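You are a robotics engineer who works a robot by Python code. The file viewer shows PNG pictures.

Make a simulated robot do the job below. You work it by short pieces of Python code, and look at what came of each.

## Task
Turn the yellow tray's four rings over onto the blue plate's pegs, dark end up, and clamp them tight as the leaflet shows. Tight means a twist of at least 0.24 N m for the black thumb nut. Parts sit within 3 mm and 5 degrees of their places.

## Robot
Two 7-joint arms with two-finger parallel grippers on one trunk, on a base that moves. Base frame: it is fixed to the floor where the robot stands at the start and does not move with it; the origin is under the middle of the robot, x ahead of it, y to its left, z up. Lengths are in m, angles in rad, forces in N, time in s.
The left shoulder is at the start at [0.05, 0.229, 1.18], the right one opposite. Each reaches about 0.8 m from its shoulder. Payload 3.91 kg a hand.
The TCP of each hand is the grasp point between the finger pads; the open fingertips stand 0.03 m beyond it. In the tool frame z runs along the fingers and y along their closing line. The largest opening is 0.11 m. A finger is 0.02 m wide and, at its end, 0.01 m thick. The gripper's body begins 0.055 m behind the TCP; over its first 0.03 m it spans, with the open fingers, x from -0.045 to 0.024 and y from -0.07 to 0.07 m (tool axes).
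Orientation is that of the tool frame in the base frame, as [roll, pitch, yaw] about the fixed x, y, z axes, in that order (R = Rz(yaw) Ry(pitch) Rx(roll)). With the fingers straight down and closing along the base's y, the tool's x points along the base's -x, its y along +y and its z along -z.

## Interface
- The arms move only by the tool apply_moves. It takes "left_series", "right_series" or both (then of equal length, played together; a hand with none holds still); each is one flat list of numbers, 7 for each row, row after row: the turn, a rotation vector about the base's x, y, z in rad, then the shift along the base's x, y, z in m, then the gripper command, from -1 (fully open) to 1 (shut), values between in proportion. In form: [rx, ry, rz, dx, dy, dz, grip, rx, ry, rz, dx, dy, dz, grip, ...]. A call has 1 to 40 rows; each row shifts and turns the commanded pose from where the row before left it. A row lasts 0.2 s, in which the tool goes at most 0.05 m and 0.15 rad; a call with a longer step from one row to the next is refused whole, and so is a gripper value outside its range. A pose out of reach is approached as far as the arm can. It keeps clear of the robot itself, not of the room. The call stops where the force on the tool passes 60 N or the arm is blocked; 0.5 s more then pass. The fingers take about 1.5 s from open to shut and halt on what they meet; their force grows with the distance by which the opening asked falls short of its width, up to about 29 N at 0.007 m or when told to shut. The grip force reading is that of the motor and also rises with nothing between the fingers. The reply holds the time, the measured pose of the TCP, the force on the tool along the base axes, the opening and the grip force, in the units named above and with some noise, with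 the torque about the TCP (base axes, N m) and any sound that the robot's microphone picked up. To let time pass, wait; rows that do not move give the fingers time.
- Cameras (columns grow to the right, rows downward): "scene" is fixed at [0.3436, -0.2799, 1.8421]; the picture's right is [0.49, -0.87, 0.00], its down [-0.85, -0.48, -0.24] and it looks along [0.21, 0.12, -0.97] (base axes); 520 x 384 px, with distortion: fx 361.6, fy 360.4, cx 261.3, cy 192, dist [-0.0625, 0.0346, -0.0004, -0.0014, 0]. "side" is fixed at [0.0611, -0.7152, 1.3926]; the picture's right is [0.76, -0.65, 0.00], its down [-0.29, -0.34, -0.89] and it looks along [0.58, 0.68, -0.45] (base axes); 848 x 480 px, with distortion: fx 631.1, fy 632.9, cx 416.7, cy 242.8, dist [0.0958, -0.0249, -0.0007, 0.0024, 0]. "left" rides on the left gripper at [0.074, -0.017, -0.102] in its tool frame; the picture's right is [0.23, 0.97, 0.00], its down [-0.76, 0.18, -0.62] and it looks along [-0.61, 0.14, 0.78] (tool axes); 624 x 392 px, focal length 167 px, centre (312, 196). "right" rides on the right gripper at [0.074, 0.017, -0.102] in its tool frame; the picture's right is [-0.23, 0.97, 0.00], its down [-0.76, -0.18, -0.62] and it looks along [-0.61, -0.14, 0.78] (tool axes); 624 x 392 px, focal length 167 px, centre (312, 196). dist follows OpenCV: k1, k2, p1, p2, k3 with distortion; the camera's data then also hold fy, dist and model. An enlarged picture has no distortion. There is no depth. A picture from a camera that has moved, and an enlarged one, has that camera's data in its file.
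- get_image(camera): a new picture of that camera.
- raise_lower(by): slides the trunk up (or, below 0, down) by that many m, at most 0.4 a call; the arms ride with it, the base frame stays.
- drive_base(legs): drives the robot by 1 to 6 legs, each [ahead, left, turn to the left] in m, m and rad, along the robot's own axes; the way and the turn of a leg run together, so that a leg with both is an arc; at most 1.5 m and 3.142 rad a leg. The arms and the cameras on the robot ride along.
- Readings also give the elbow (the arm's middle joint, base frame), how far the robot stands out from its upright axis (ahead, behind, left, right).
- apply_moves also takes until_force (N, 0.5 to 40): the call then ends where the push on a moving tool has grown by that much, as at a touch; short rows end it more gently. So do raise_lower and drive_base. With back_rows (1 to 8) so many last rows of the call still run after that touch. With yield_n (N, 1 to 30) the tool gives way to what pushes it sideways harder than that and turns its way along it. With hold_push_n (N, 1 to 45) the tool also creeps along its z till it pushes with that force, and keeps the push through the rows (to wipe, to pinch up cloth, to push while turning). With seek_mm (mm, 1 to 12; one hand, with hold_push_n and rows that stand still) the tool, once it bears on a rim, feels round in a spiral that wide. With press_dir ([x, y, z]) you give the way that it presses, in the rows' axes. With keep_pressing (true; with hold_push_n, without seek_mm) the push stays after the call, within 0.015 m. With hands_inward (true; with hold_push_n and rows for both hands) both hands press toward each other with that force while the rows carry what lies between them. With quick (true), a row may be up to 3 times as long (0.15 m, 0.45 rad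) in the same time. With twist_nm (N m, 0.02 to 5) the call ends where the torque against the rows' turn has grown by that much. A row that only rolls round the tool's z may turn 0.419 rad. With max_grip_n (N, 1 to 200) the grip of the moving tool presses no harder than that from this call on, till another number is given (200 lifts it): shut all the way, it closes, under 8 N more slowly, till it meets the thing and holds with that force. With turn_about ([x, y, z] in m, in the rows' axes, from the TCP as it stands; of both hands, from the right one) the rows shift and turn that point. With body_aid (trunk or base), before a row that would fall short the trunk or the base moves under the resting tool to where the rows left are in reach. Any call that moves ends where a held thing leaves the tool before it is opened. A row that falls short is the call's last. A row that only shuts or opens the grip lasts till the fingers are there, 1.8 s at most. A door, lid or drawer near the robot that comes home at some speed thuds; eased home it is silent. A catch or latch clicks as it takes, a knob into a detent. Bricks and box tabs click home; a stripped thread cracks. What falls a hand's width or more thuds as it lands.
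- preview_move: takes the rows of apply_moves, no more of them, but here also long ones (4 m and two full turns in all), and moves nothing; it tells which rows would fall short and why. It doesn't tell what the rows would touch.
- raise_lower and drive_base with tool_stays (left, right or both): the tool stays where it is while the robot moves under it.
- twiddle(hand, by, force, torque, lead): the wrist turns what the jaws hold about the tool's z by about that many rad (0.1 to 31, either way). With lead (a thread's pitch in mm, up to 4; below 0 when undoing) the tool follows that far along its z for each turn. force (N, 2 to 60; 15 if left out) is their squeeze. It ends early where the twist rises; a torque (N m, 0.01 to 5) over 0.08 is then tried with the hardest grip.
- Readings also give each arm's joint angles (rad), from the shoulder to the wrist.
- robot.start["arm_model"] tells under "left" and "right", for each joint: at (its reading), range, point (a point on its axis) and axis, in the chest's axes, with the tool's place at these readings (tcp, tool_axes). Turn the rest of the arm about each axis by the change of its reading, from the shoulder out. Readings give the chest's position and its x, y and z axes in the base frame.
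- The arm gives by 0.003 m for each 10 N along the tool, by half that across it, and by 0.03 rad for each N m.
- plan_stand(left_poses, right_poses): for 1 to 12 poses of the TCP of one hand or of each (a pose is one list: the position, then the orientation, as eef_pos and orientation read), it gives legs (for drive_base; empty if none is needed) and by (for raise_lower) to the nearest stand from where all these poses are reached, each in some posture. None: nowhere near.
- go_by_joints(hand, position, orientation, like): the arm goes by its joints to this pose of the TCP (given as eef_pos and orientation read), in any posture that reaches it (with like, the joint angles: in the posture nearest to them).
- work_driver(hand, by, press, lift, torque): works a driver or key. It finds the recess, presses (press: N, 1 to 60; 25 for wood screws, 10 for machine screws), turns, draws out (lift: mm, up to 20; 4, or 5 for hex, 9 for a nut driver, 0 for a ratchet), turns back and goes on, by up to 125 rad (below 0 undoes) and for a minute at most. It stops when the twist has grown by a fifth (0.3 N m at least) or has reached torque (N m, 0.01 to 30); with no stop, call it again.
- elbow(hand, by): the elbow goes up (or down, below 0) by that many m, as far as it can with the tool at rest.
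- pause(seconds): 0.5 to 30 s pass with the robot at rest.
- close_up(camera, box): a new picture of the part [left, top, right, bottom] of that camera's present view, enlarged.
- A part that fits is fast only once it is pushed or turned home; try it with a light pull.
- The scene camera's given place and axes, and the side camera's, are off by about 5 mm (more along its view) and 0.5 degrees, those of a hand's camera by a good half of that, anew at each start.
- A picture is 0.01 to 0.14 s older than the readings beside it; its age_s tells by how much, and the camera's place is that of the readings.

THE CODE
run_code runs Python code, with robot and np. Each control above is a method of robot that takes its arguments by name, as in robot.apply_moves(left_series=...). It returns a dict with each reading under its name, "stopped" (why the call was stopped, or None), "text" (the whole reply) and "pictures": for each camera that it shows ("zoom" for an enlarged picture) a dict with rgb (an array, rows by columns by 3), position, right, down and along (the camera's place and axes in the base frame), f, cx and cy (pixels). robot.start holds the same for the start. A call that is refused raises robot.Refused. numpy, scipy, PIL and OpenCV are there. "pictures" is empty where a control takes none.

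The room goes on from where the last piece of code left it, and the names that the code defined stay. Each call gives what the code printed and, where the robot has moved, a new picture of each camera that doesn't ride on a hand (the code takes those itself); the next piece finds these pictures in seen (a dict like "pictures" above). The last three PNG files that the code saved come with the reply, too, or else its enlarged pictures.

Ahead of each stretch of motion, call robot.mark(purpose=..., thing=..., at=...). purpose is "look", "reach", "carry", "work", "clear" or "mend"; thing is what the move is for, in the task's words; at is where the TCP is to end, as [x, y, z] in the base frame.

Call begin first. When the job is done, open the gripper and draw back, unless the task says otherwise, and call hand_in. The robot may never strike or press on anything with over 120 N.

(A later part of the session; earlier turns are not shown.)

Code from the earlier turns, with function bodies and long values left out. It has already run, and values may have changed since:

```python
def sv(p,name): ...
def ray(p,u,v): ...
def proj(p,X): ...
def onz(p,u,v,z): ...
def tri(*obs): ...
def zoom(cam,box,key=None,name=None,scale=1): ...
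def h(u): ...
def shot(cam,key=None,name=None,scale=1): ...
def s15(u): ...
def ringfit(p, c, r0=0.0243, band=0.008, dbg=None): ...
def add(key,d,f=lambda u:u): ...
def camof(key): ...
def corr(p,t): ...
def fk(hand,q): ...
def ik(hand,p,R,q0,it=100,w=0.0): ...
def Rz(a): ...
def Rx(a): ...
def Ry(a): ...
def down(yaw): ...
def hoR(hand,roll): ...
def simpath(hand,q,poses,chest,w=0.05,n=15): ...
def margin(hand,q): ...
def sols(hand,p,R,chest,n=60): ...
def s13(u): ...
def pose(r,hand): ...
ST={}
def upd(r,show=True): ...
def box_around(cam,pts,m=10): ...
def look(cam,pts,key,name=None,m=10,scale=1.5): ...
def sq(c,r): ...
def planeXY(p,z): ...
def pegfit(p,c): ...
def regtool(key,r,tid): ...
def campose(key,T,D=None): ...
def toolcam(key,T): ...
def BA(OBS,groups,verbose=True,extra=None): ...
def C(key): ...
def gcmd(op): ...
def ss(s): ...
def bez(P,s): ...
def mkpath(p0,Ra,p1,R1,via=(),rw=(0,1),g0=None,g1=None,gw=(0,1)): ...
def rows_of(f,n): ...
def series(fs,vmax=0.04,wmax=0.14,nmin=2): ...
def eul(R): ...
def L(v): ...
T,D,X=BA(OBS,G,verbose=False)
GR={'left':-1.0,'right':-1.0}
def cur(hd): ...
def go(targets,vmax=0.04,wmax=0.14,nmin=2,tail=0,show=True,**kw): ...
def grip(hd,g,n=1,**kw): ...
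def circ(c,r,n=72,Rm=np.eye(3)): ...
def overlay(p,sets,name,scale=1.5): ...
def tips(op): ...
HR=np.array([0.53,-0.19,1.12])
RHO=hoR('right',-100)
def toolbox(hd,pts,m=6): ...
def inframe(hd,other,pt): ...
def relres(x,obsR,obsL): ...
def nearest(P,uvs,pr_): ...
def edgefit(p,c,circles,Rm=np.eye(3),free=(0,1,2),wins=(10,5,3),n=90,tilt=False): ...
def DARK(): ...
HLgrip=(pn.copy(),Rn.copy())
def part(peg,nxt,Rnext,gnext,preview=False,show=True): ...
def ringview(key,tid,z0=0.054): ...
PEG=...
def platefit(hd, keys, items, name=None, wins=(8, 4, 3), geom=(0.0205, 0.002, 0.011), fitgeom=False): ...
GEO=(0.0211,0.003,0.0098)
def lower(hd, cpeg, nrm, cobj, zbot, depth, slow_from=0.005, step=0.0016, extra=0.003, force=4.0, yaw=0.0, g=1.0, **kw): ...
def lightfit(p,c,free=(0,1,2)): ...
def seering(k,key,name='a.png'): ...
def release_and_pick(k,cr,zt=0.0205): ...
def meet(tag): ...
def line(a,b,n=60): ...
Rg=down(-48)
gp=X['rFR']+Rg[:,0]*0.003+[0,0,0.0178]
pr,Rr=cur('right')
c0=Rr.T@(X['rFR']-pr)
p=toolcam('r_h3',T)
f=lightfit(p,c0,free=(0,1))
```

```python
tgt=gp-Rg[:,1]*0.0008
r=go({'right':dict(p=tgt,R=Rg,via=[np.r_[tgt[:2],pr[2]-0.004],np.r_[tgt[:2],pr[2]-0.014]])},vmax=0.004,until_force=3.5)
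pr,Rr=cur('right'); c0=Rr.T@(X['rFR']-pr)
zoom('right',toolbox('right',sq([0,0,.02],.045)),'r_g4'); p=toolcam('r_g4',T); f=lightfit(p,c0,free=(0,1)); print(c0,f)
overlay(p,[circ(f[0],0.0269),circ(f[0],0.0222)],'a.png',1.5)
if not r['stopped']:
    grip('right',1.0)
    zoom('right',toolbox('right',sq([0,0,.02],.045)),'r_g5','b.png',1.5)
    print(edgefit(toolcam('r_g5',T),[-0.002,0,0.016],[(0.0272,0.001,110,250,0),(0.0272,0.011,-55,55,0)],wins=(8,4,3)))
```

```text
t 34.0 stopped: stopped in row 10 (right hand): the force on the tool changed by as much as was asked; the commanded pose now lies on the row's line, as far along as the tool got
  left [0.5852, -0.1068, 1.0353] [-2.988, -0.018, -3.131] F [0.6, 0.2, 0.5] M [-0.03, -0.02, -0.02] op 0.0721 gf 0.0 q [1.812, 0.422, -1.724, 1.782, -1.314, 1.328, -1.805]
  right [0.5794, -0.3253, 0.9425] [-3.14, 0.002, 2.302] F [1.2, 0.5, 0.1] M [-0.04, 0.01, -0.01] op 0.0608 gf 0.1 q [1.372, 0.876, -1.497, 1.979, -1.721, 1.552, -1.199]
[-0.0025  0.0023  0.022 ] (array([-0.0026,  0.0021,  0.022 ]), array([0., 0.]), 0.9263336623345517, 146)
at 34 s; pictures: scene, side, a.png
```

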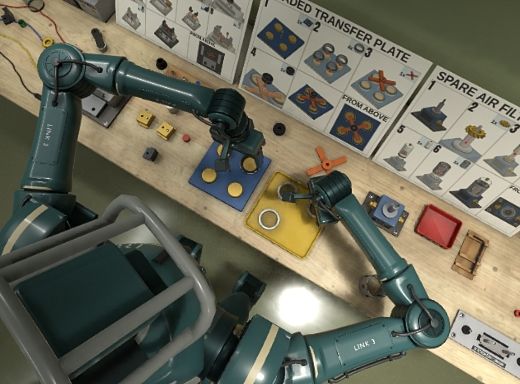

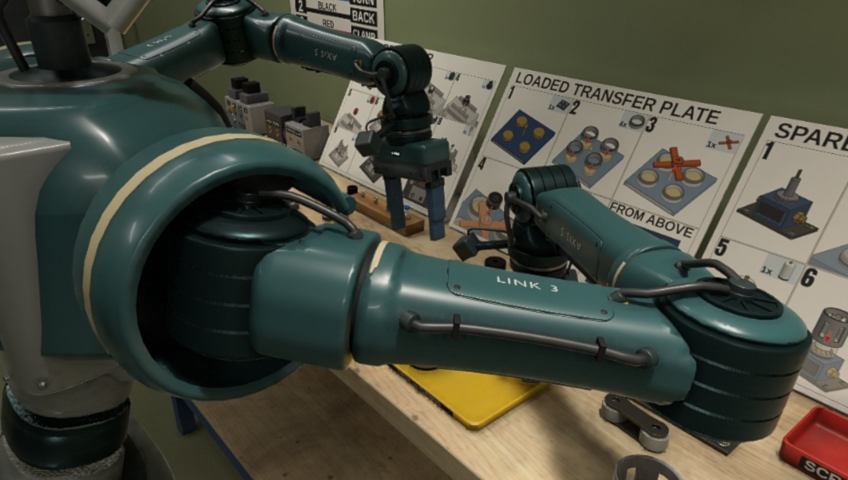

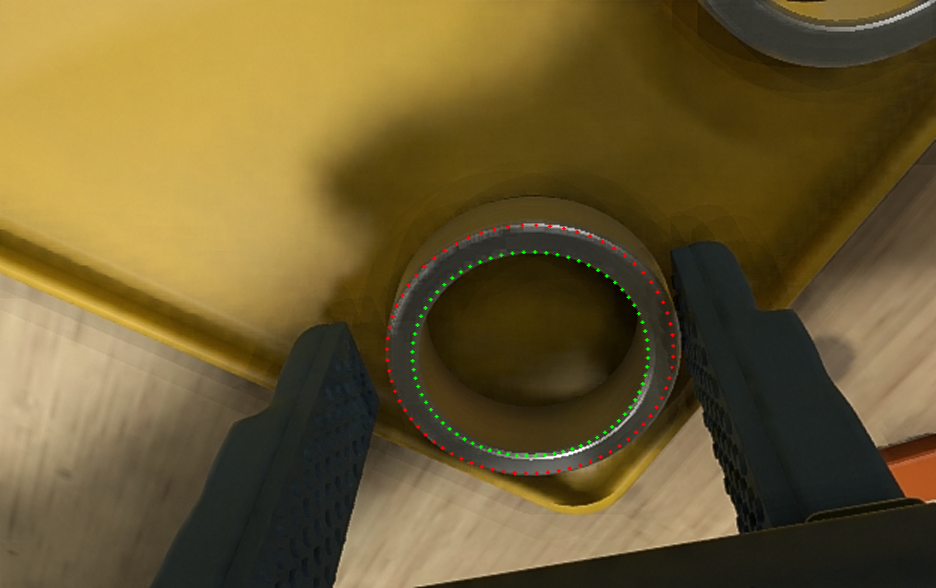

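```python
d=Rg[:,1]*0.0027+Rg[:,0]*0.001; g=GR['right']
rows=[np.r_[0,0,0,d*0.5+[0,0,.0003],g],np.r_[0,0,0,d*0.5,g]]+[np.r_[0,0,0,0,0,-0.0012,g]]*4
r=upd(robot.apply_moves(right_series=[float(v) for v in np.ravel(rows)],until_force=3.5))
pr,Rr=cur('right'); c0=Rr.T@(X['rFR']-pr)
zoom('right',toolbox('right',sq([0,0,.02],.045)),'r_g4'); p=toolcam('r_g4',T); f=lightfit(p,c0,free=(0,1)); print(c0,f)
overlay(p,[circ(f[0],0.0269),circ(f[0],0.0222)],'a.png',1.5)
if not r['stopped']:
    grip('right',1.0)
    zoom('right',toolbox('right',sq([0,0,.02],.045)),'r_g5','b.png',1.5)
    print(edgefit(toolcam('r_g5',T),[-0.002,0,0.016],[(0.0272,0.001,110,250,0),(0.0272,0.011,-55,55,0)],wins=(8,4,3)))
```

```text
t 35.5 stopped: None
  left [0.5853, -0.1069, 1.0353] [-2.988, -0.018, -3.129] F [-0.3, 0.5, -0.7] M [0.03, -0.04, -0.01] op 0.0721 gf 0.1 q [1.812, 0.422, -1.724, 1.782, -1.314, 1.328, -1.805]
  right [0.5831, -0.3237, 0.9366] [-3.14, 0.002, 2.302] F [-1.2, -0.1, -0.2] M [-0.01, 0.0, 0.02] op 0.0608 gf 0.1 q [1.363, 0.864, -1.501, 1.963, -1.731, 1.541, -1.203]
[-0.0013 -0.0015  0.0161] (array([-0.002 , -0.0015,  0.0161]), array([0., 0.]), 1.2062836233298921, 141)
t 36.5 stopped: None
  left [0.5853, -0.1068, 1.0353] [-2.988, -0.017, -3.131] F [-1.0, 0.2, 0.7] M [0.0, -0.02, 0.0] op 0.0721 gf 0.0 q [1.812, 0.422, -1.724, 1.782, -1.314, 1.328, -1.805]
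  right [0.5815, -0.3229, 0.9371] [-3.14, 0.002, 2.302] F [0.2, -0.1, 0.2] M [0.03, -0.04, -0.01] op 0.0541 gf 28.9 q [1.363, 0.867, -1.501, 1.967, -1.731, 1.541, -1.203]
(array([-0.0006,  0.0003,  0.0129]), array([0., 0.]), 0.22340542451340348, 62)
at 36 s; pictures: scene, side, a.png, b.png
```

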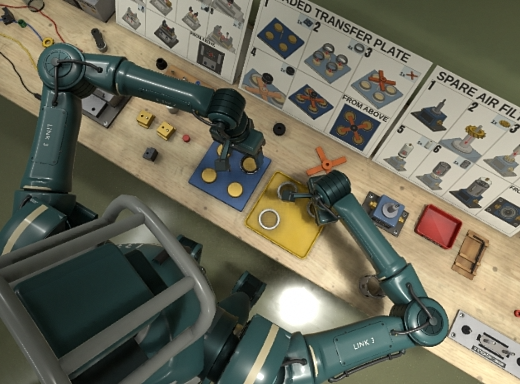

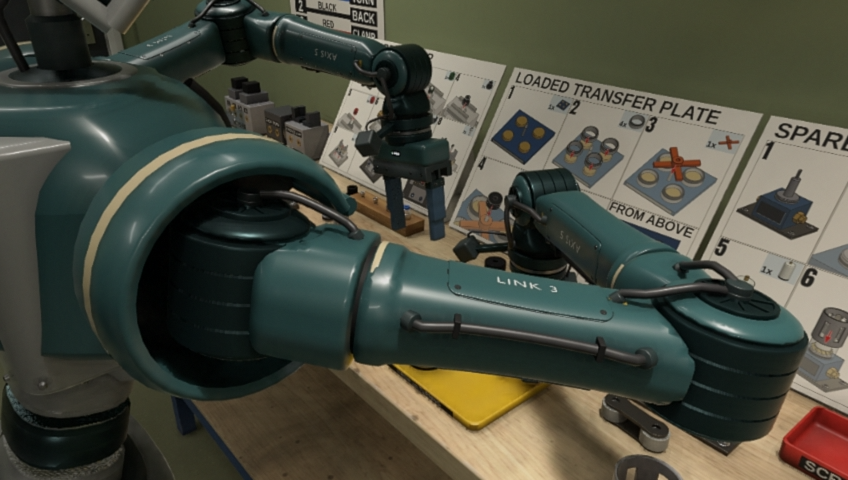

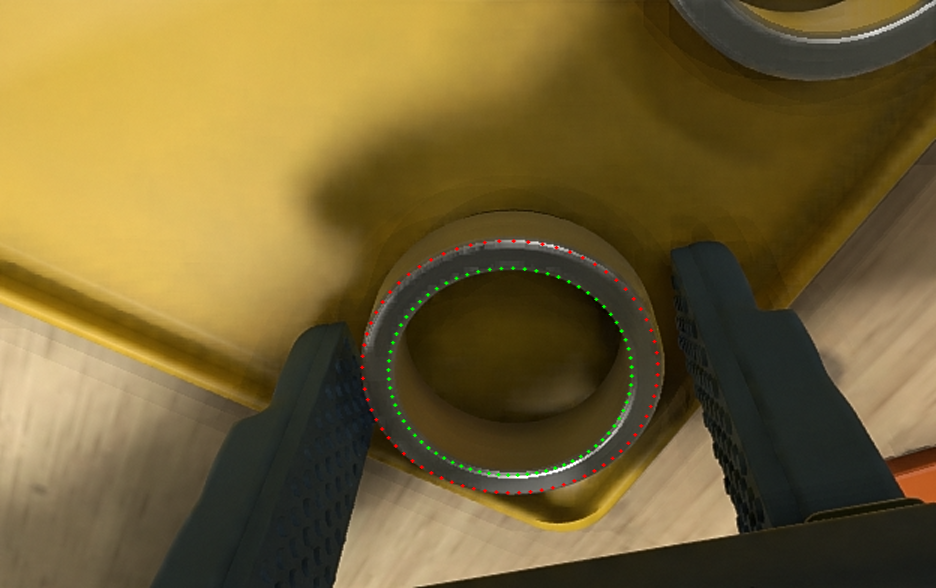

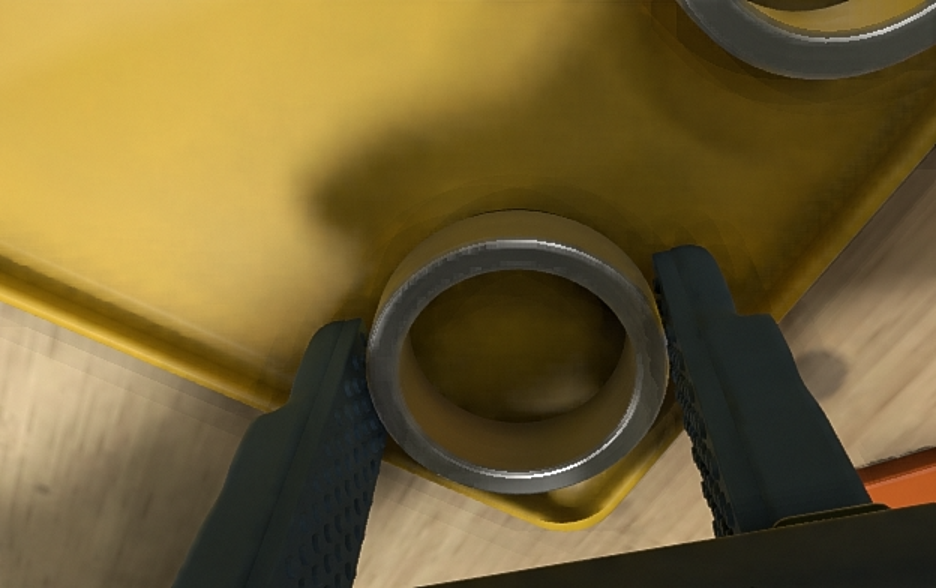

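```python
def meet(tag,ringoff):
    # ringoff: the ring's light face in the right tool frame
    pl,Rl=cur('left'); pr,_=cur('right'); pre=HLgrip[0]+[0,0.036,0]
    hr=HR+RHO@(np.array([0,0,0.020])-ringoff)
    robot.mark(purpose='carry',thing='ring, turned over from hand to hand',at=L(hr))
    r=go({'right':dict(p=hr,R=RHO,via=[pr+[0,0,0.03],pr+[0,0,0.16],hr+[0,-0.04,0]],rw=(0.2,1),g=1.0),
        'left':dict(p=pre,R=HLgrip[1],via=[np.r_[pl[:2],max(pl[2],1.087)],pre+[0,0.04,0]],rw=(0.2,0.95))})
    if r['stopped']: print(r['text'][-400:]); return None
    zoom('left',toolbox('left',sq([0,0,.055],.036)),'l_o'+tag); regtool('l_o'+tag,ST,tag)
    c0=inframe('left','right',ringoff+[0,0,0.0175])[0]
    p=toolcam('l_o'+tag,T); cD=edgefit(p,c0+[0.002,0,0],DARK(),wins=(14,6,3)); print('readings',c0,'seen',cD); c=cD[0]
    overlay(p,[circ(c,0.0252),circ(c,0.0222),circ(c+[0,0,.006],0.0272),circ(c+[0,0,.017],0.0272)],'a.png',1.5)
    zoom('right',toolbox('right',sq([0,0,.02],.045)),'r_o'+tag,'b.png',1.5)
    print('in right hand',edgefit(toolcam('r_o'+tag,T),ringoff+[0.0015,0,-0.0025],[(0.0272,0.001,110,250,0),(0.0272,0.011,-55,55,0)],wins=(6,4,3)))
    return c
cd=meet('2b',np.array([-0.002,0,0.0154]))
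```

```text
t 40.7 stopped: None
  left [0.5305, -0.1037, 1.1234] [-1.557, -0.181, 3.135] F [-0.8, -0.3, 0.1] M [-0.01, 0.0, 0.01] op 0.0721 gf 0.0 q [0.935, 0.951, -1.068, 2.164, -0.597, 0.499, -2.635]
  right [0.5304, -0.1857, 1.121] [-1.56, -1.394, -0.012] F [0.2, -0.4, -2.0] M [-0.02, 0.04, 0.01] op 0.0541 gf 28.8 q [0.88, 1.042, -1.004, 2.169, -0.517, 0.576, -1.134]
readings [-0.0007  0.0049  0.049 ] seen (array([0.0008, 0.0042, 0.0481]), array([0., 0.]), 0.4984598402862075, 118)
in right hand (array([-0.0005,  0.0002,  0.0131]), array([0., 0.]), 0.2553488966345341, 62)
at 41 s; pictures: scene, side, a.png, b.png
```

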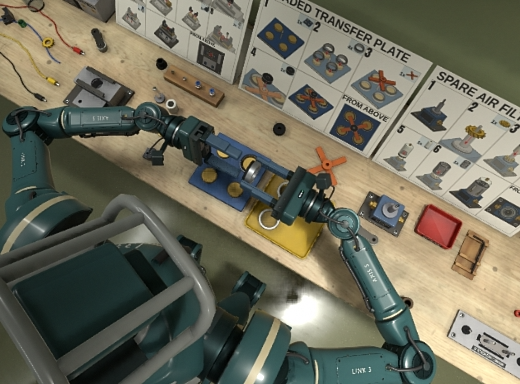

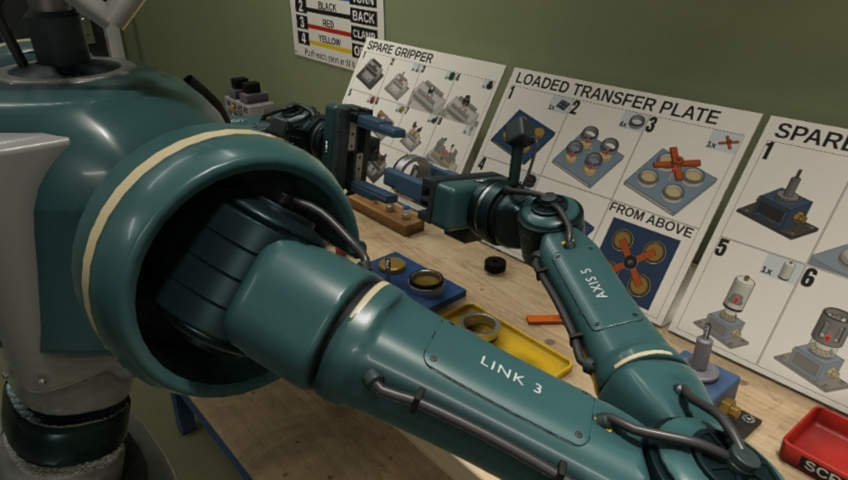

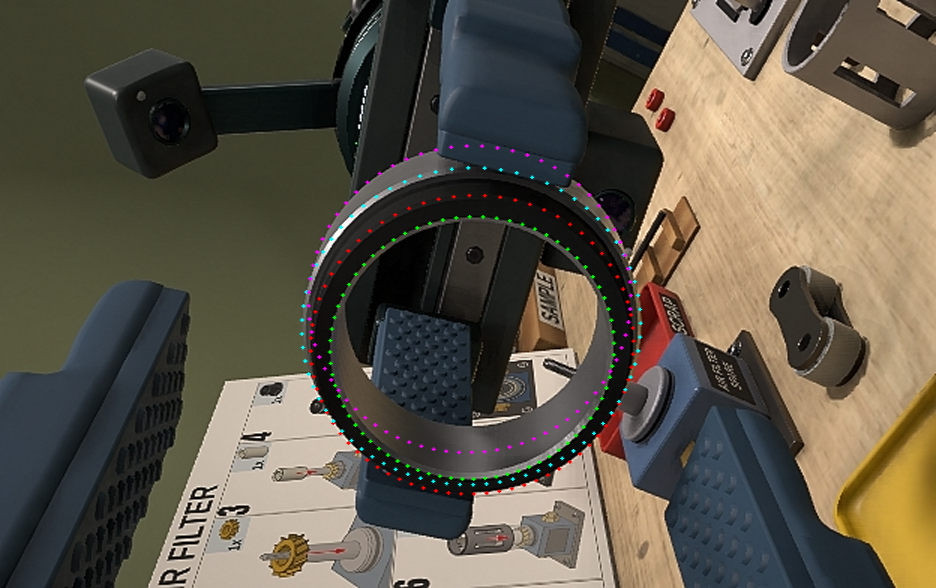

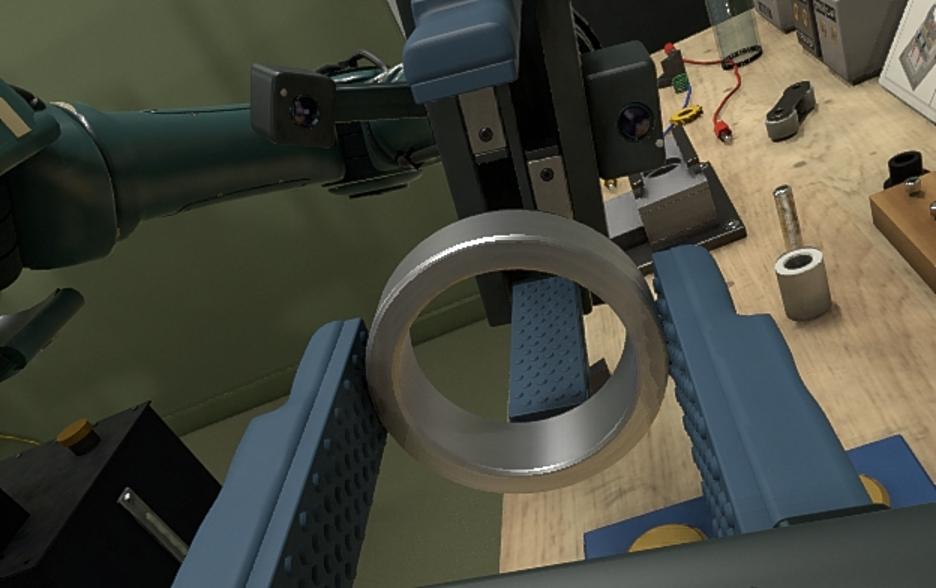

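```python
def takeover(cd,tag,zt=0.0137):
    pl,Rl=cur('left'); pn=pl+Rl@(cd-np.array([0.0004,-0.0005,zt]))
    robot.mark(purpose='reach',thing='ring, taken over by the left hand',at=L(pn))
    r=go({'left':dict(p=pn,via=[pn-Rl[:,2]*0.022])},vmax=0.012)
    zoom('left',toolbox('left',sq([0,0,.02],.04)),'l_t'+tag)
    p=toolcam('l_t'+tag,T); cD=edgefit(p,[0,0,zt],DARK(),wins=(14,6,3)); print('before shutting',cD); c=cD[0]
    overlay(p,[circ(c,0.0252),circ(c,0.0222)],'a.png',1.5)
    if r['stopped'] or abs(c[0])>0.003 or abs(c[1])>0.003 or abs(c[2]-zt)>0.002 or cD[2]>0.9: print('not centred'); return False
    grip('left',1.0)
    if not(0.051<ST['left_opening']<0.056 and ST['left_grip_force']>20): return False
    robot.mark(purpose='clear',thing='ring, let go by the right hand',at=L(cur('right')[0]))
    grip('right',gcmd(0.068))
    zoom('left',toolbox('left',sq([0,0,.02],.04)),'l_u'+tag)
    p=toolcam('l_u'+tag,T); cD=edgefit(p,c,DARK(),wins=(10,5,3)); print('held',cD); c=cD[0]
    overlay(p,[circ(c,0.0252),circ(c,0.0222)],'b.png',1.5)
    return True
print(takeover(cd,'2'))
```

```text
t 42.0 stopped: None
  left [0.5271, -0.1369, 1.117] [-1.558, -0.18, 3.136] F [-0.2, 0.6, 0.6] M [0.01, -0.01, 0.02] op 0.0721 gf 0.0 q [1.028, 0.864, -1.189, 2.157, -0.646, 0.396, -2.599]
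  right [0.5306, -0.1856, 1.1213] [-1.581, -1.395, 0.007] F [-0.6, 0.2, -1.1] M [-0.03, 0.03, 0.03] op 0.0541 gf 28.9 q [0.895, 1.044, -1.005, 2.171, -0.522, 0.576, -1.119]
before shutting (array([-0.0001, -0.0024,  0.0145]), array([0., 0.]), 0.45996119315481204, 119)
t 43.0 stopped: None
  left [0.529, -0.1361, 1.1184] [-1.556, -0.176, 3.134] F [0.2, 0.1, 2.2] M [-0.01, 0.01, -0.04] op 0.0543 gf 28.8 q [1.025, 0.862, -1.183, 2.155, -0.644, 0.396, -2.602]
  right [0.5306, -0.1856, 1.1206] [-1.602, -1.396, 0.031] F [0.1, 1.0, -4.2] M [-0.16, 0.03, 0.0] op 0.0541 gf 28.7 q [0.899, 1.045, -1.007, 2.171, -0.525, 0.576, -1.115]
t 43.6 stopped: None
  left [0.529, -0.1373, 1.1169] [-1.558, -0.179, 3.134] F [0.3, -0.9, 0.5] M [0.05, 0.04, 0.01] op 0.0543 gf 28.8 q [1.023, 0.862, -1.185, 2.155, -0.648, 0.396, -2.602]
  right [0.5293, -0.1854, 1.1228] [-1.606, -1.397, 0.032] F [-0.5, 0.0, -0.5] M [0.01, 0.0, 0.03] op 0.0684 gf 0.1 q [0.902, 1.045, -1.009, 2.173, -0.525, 0.576, -1.112]
held (array([ 0.0002, -0.0006,  0.0145]), array([0., 0.]), 0.4796856008180306, 120)
True
at 44 s; pictures: scene, side, a.png, b.png
```

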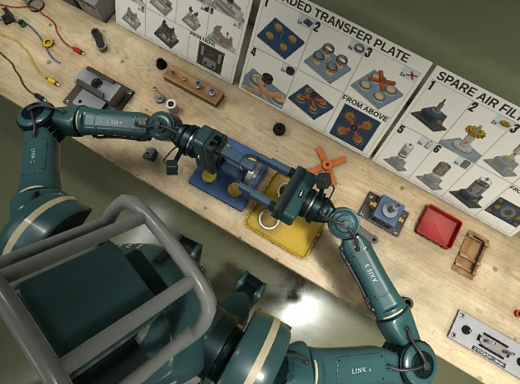

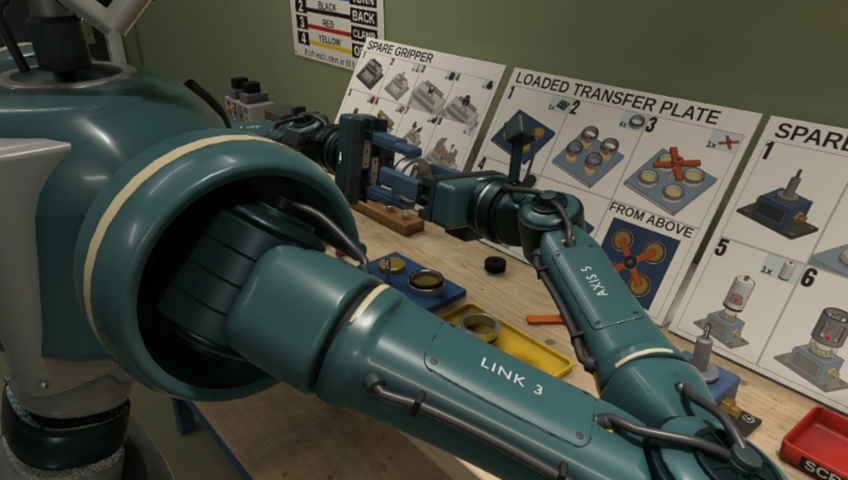

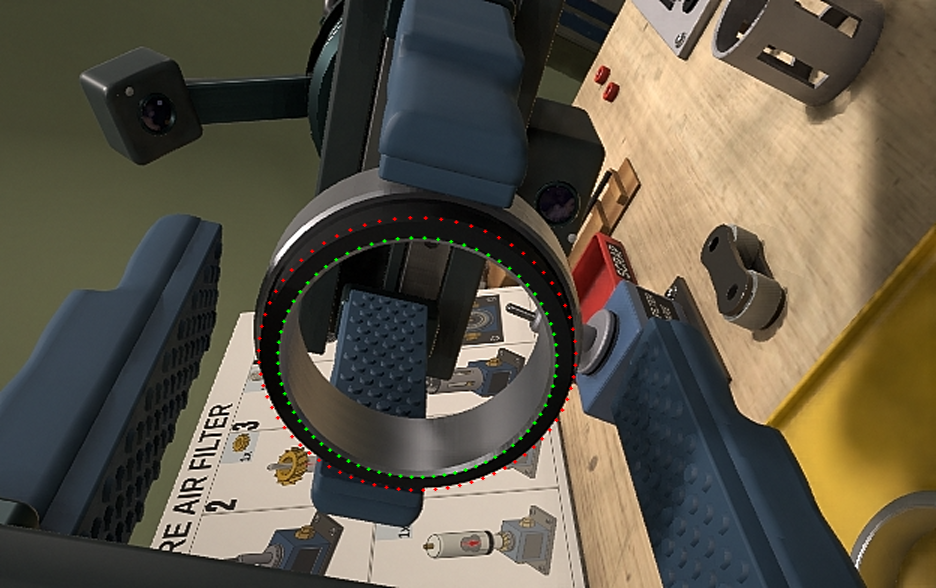

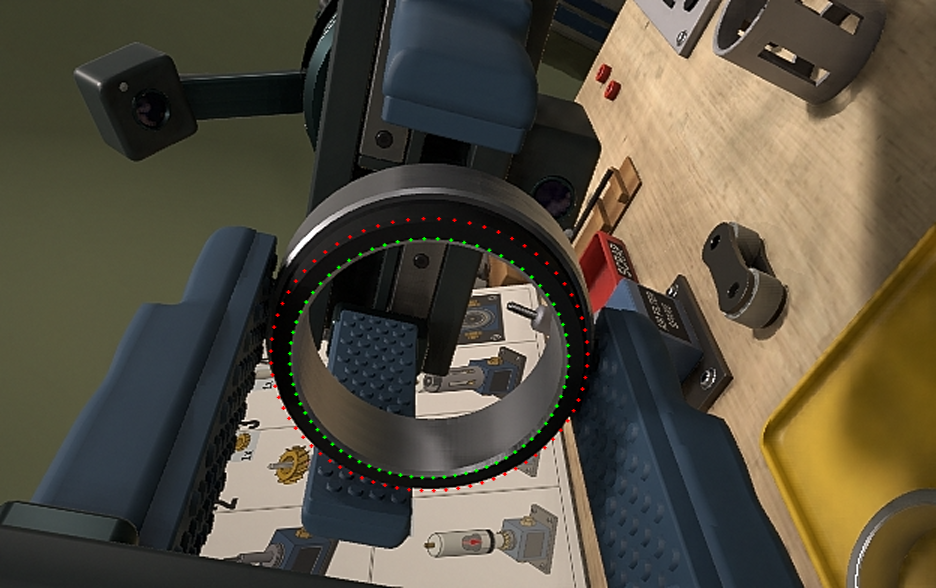

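```python
hl=part('pegNL',X['rFL']+[0,0,0.056],down(-30),gcmd(0.068))
p,c=ringview('l_q2','q2')
pl,Rl=cur('left')
zoom('left',toolbox('left',[Rl.T@(q-pl) for k in PEG for q in sq(X[k],.024)],3),'l_q2b')
tP,RP,xx=platefit('left',['l_q2b','l_q2'],{'pegFL':(80,70),'pegNL':(50,20),'pegNR':(80,70)},'a.png',geom=GEO)
print('peg in tool',tP+RP@PEG['pegNL'],'normal',RP[:,2],'by readings',Rl.T@(X['pegNL']-pl))
cp=tP+RP@PEG['pegNL']
overlay(p,[circ(c,0.0222),circ(cp+[0,0,.003],0.0211),circ(cp+[0,0,.0098],0.0211)],'b.png',1.5)
cr=seering('rFL','r_h4','c.png')
```

```text
t 48.3 stopped: None
  left [0.5181, -0.0334, 0.9788] [-3.14, 0.002, 3.14] F [0.9, -0.2, 0.2] M [-0.02, -0.03, 0.0] op 0.0543 gf 29.6 q [1.796, 0.595, -1.862, 2.136, -1.501, 1.333, -1.637]
  right [0.583, -0.2345, 0.9768] [-3.14, -0.009, 2.622] F [-0.1, -1.2, 0.6] M [0.01, -0.02, 0.02] op 0.0684 gf 0.1 q [1.442, 0.606, -1.475, 1.895, -1.655, 1.625, -1.34]
(array([-0.0012,  0.0027,  0.0018]), array([-0.0002, -0.0003,  0.0004]))
ring in hand (array([ 0.0003, -0.0005,  0.0147]), array([0., 0.]), 0.4560202874978476, 120)
plate fit [-0.0006 -0.0019 -0.0011  0.006  -0.0018  0.0006  0.0211  0.003   0.0098] med 0.33 [('pegFL', 15), ('pegFL', 18), ('pegNL', 25), ('pegNL', 10), ('pegNR', 40), ('pegNR', 33), ('pegFL', 14), ('pegFL', 18), ('pegNL', 25), ('pegNL', 9), ('pegNR', 13), ('pegNR', 28)]
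peg in tool [-0.0008 -0.0022  0.0548] normal [-0.0002  0.0044 -1.    ] by readings [-0.0001 -0.0001  0.0555]
by readings [-0.0018 -0.0016  0.0563] seen (array([ 0.    , -0.0005,  0.052 ]), array([0., 0.]), 0.5789021367160749, 124) world [ 0.5823 -0.2348  0.9248]
at 48 s; pictures: scene, side, a.png, b.png, c.png
```

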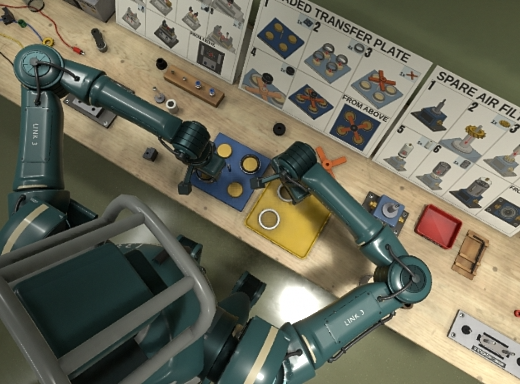

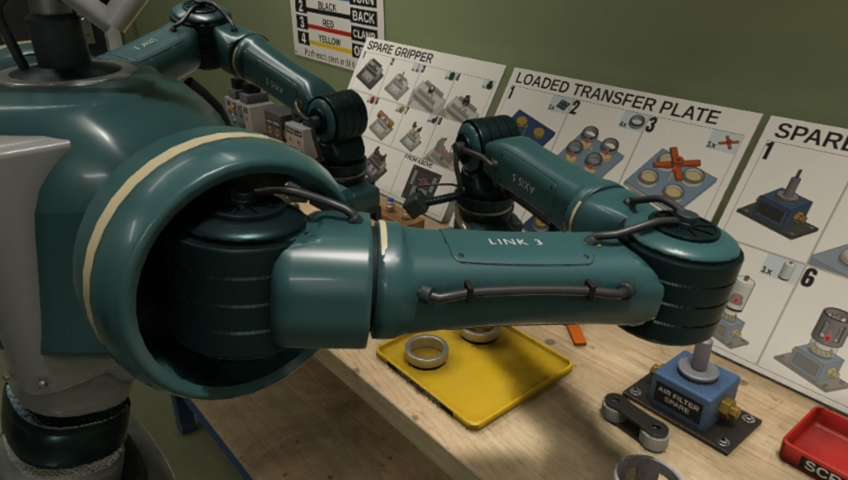

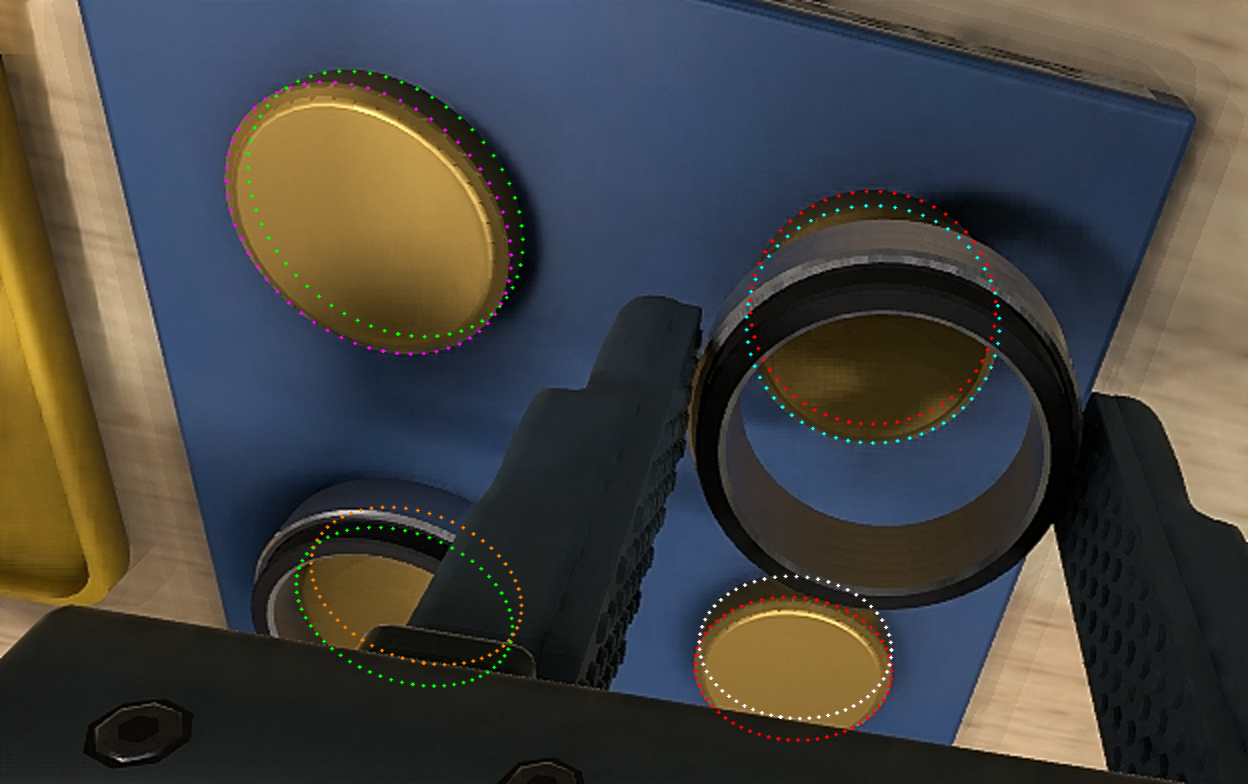

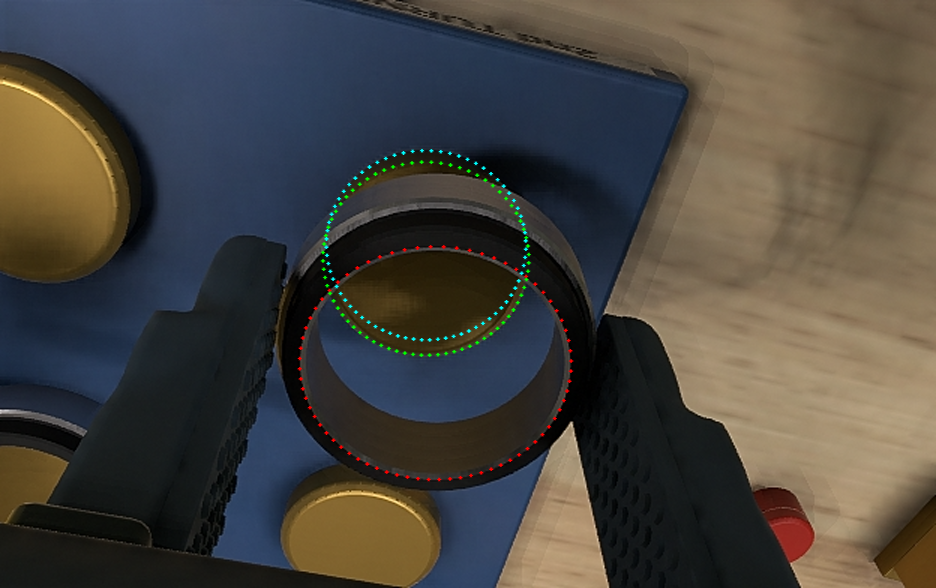

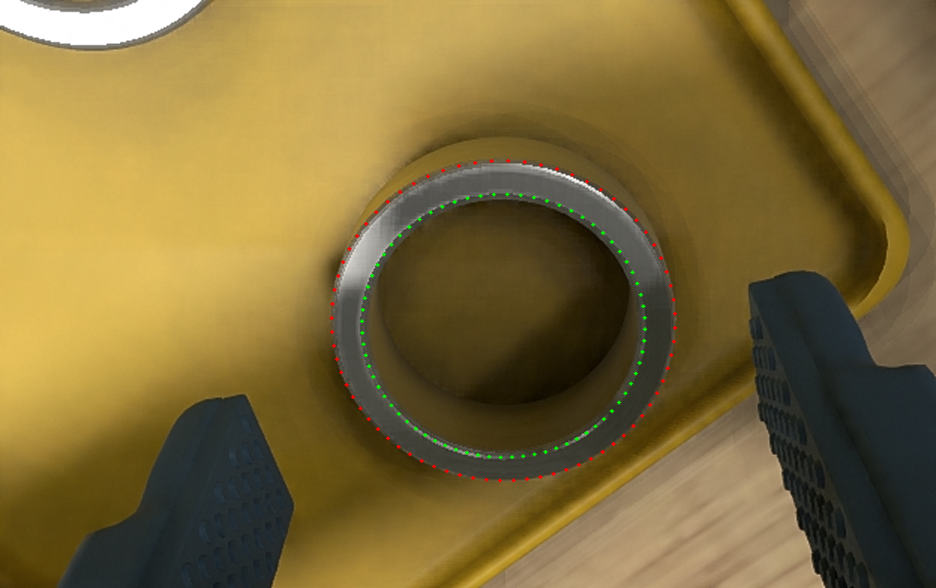

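```python
robot.mark(purpose='carry',thing='second ring onto the near left peg',at=L(X['pegNL']+[0,0,0.023]))
r,ex=lower('left',cp,RP[:,2],c,c[2]+0.0175,0.0098)
zoom('left',toolbox('left',sq([0,0,.02],.045)),'l_s2')
p=toolcam('l_s2',T); cD=edgefit(p,c,DARK(),wins=(10,5,3)); print(cD)
overlay(p,[circ(cD[0],0.0222)],'a.png',1.5)
```

```text
shift [ 0.0012 -0.0016 -0.0226] expected end [ 0.5193 -0.035   0.9464] 16
t 51.7 stopped: stopped in row 14 (left hand): the force on the tool changed by as much as was asked; the commanded pose now lies on the row's line, as far along as the tool got
  left [0.5173, -0.0338, 0.9478] [-3.14, 0.002, 3.14] F [-1.3, 3.2, 1.2] M [0.01, -0.03, 0.01] op 0.0543 gf 28.9 q [1.731, 0.572, -1.902, 2.117, -1.581, 1.293, -1.62]
  right [0.5828, -0.2342, 0.9769] [-3.14, -0.009, 2.622] F [0.4, 0.1, 0.0] M [0.03, -0.01, -0.03] op 0.0684 gf 0.1 q [1.442, 0.606, -1.475, 1.895, -1.655, 1.625, -1.339]
(array([ 0.    , -0.0005,  0.0151]), array([0., 0.]), 0.5370343434397564, 120)
at 52 s; pictures: scene, side, a.png
```

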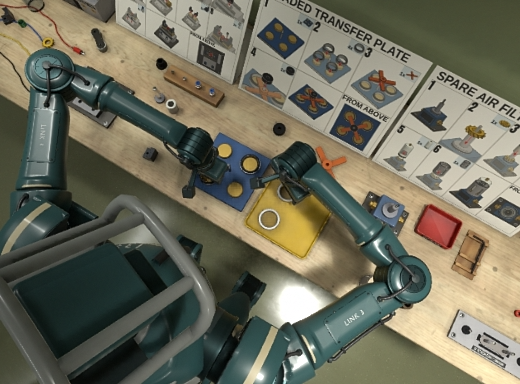

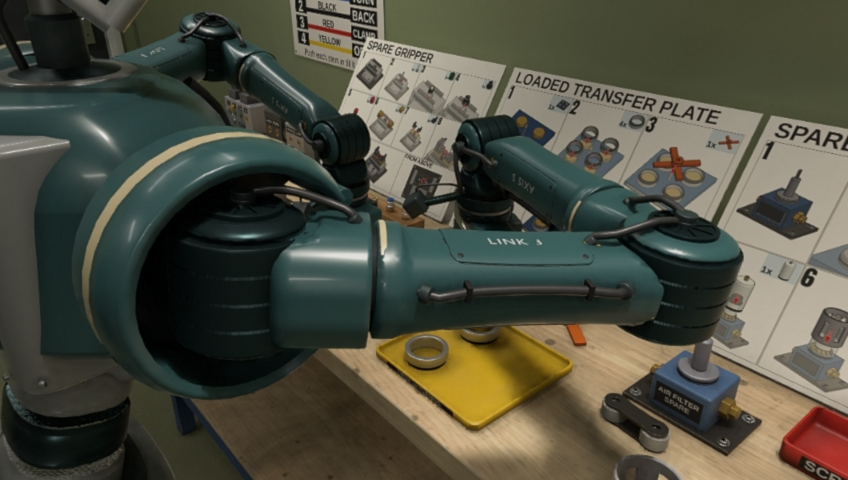

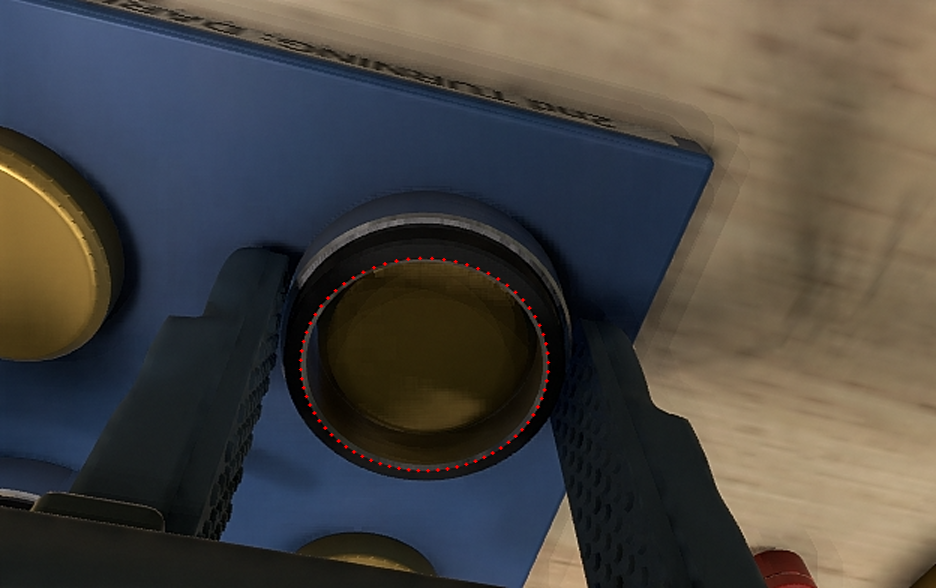

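```python
def release_and_pick(k,yaw,key,zt=0.0168):
    pr,Rr=cur('right'); pl,Rl=cur('left'); c0=Rr.T@(X[k]-pr)
    f=lightfit(toolcam(key,T),c0,free=(0,1)); print('ring',c0,f)
    d=Rr@f[0]; hovc=X[k]+[0,0,0.056]
    dl=0.5*d+0.5*(X[k]-hovc); gp=pr+np.r_[dl[:2],0.5*(X[k][2]+zt-pr[2])+0.5*(zt-0.056)]
    robot.mark(purpose='reach',thing='next ring in the yellow tray',at=L(gp))
    r=go({'right':dict(p=gp,R=down(yaw),via=[np.r_[gp[:2],pr[2]-0.015]]),'left':dict(p=pl,g=gcmd(0.072),gw=(0,0.2))},vmax=0.012)
    if r['stopped'] or np.linalg.norm(ST['right_contact_force'])>2.6: print('check'); return None
    grip('right',1.0)
    zoom('right',toolbox('right',sq([0,0,.02],.045)),key+'g','a.png',1.5)
    e=edgefit(toolcam(key+'g',T),[0.0015,0,zt-0.0025],[(0.0272,0.001,110,250,0),(0.0272,0.011,-55,55,0)],wins=(10,5,3)); print('in right hand',e)
    zoom('left',toolbox('left',sq([0,0,.02],.045)),None,'b.png',1.5)
    return e[0]*[1,0,1]+[-0.0015,0,0.0025]
ro=release_and_pick('rFL',-30,'r_h4'); print(ro)
```

```text
ring [-0.0021 -0.0017  0.0564] (array([-0.0012, -0.0012,  0.0564]), array([0., 0.]), 1.381551408286431, 129)
t 53.0 stopped: None
  left [0.5194, -0.0365, 0.9477] [-3.14, 0.002, 3.14] F [-0.1, 1.1, -0.2] M [-0.03, -0.02, 0.01] op 0.0724 gf 0.1 q [1.731, 0.571, -1.901, 2.114, -1.581, 1.292, -1.62]
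  right [0.5816, -0.2367, 0.9361] [3.139, 0.004, 2.622] F [0.0, -0.7, 0.6] M [-0.02, 0.0, 0.01] op 0.0684 gf 0.0 q [1.377, 0.607, -1.524, 1.892, -1.744, 1.56, -1.34]
t 54.1 stopped: None
  left [0.5194, -0.0364, 0.9477] [3.141, 0.002, 3.14] F [-0.7, -0.6, 0.2] M [0.01, -0.03, 0.0] op 0.0724 gf 0.1 q [1.731, 0.571, -1.901, 2.114, -1.581, 1.293, -1.62]
  right [0.5815, -0.2366, 0.9362] [3.141, 0.001, 2.623] F [-0.2, 0.6, 0.5] M [0.0, -0.01, 0.01] op 0.0539 gf 28.9 q [1.377, 0.607, -1.524, 1.892, -1.744, 1.56, -1.34]
in right hand (array([0.0001, 0.0002, 0.0129]), array([0., 0.]), 0.33255957312761103, 62)
[-0.0014  0.      0.0154]
at 54 s; pictures: scene, side, a.png, b.png
```

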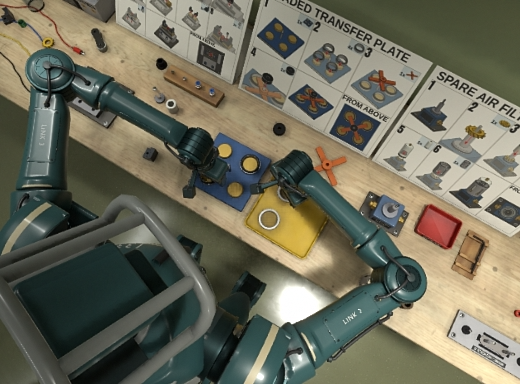

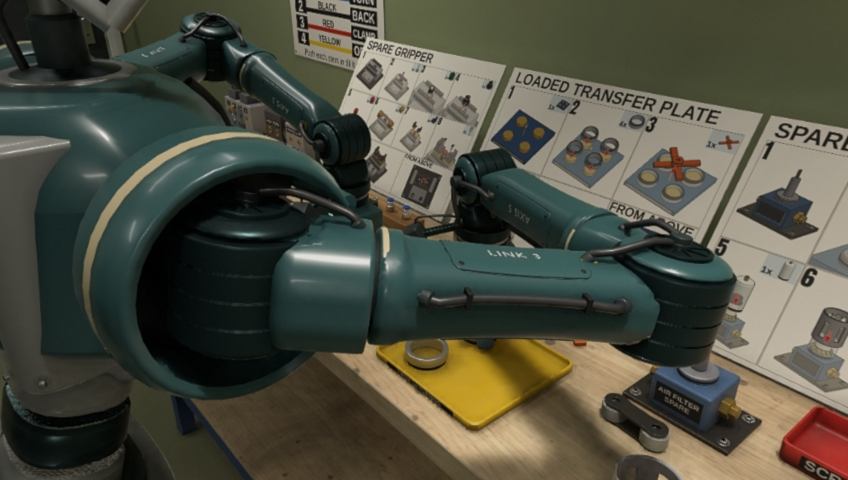

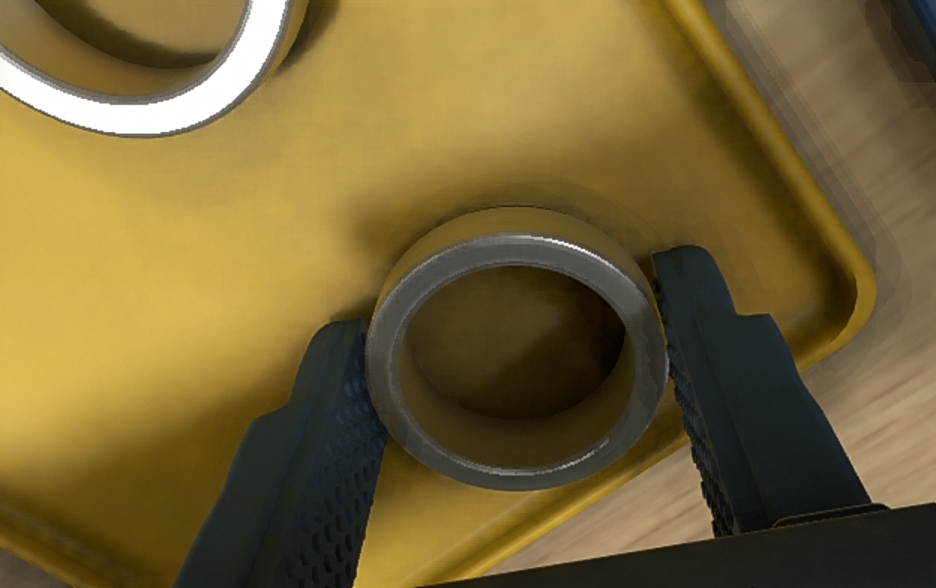

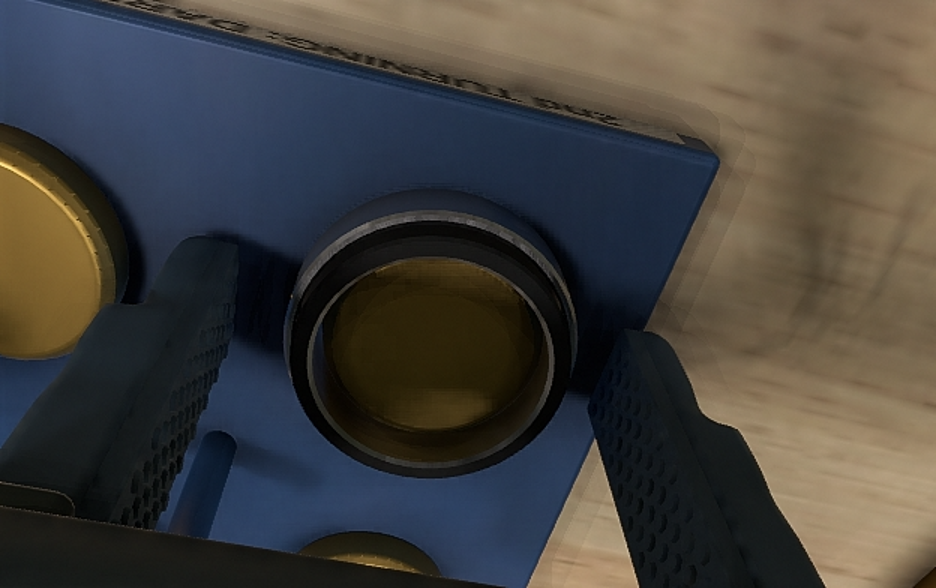

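```python
cd=meet('3',ro)
```

```text
t 58.8 stopped: None
  left [0.528, -0.1025, 1.1204] [-1.558, -0.184, 3.135] F [-0.8, 0.4, 0.5] M [0.02, -0.02, -0.01] op 0.0724 gf 0.1 q [0.955, 0.965, -1.089, 2.173, -0.567, 0.492, -2.653]
  right [0.5314, -0.1847, 1.122] [-1.588, -1.39, 0.018] F [-0.2, 0.0, -0.5] M [-0.06, 0.0, 0.01] op 0.0539 gf 28.7 q [0.833, 1.019, -0.927, 2.168, -0.593, 0.604, -1.051]
readings [-0.0034 -0.0001  0.0493] seen (array([-0.0013,  0.0005,  0.0501]), array([0., 0.]), 0.32338161569648877, 118)
in right hand (array([0.0002, 0.0001, 0.0131]), array([0., 0.]), 0.2654639450632582, 62)
at 59 s; pictures: scene, side, a.png, b.png
```

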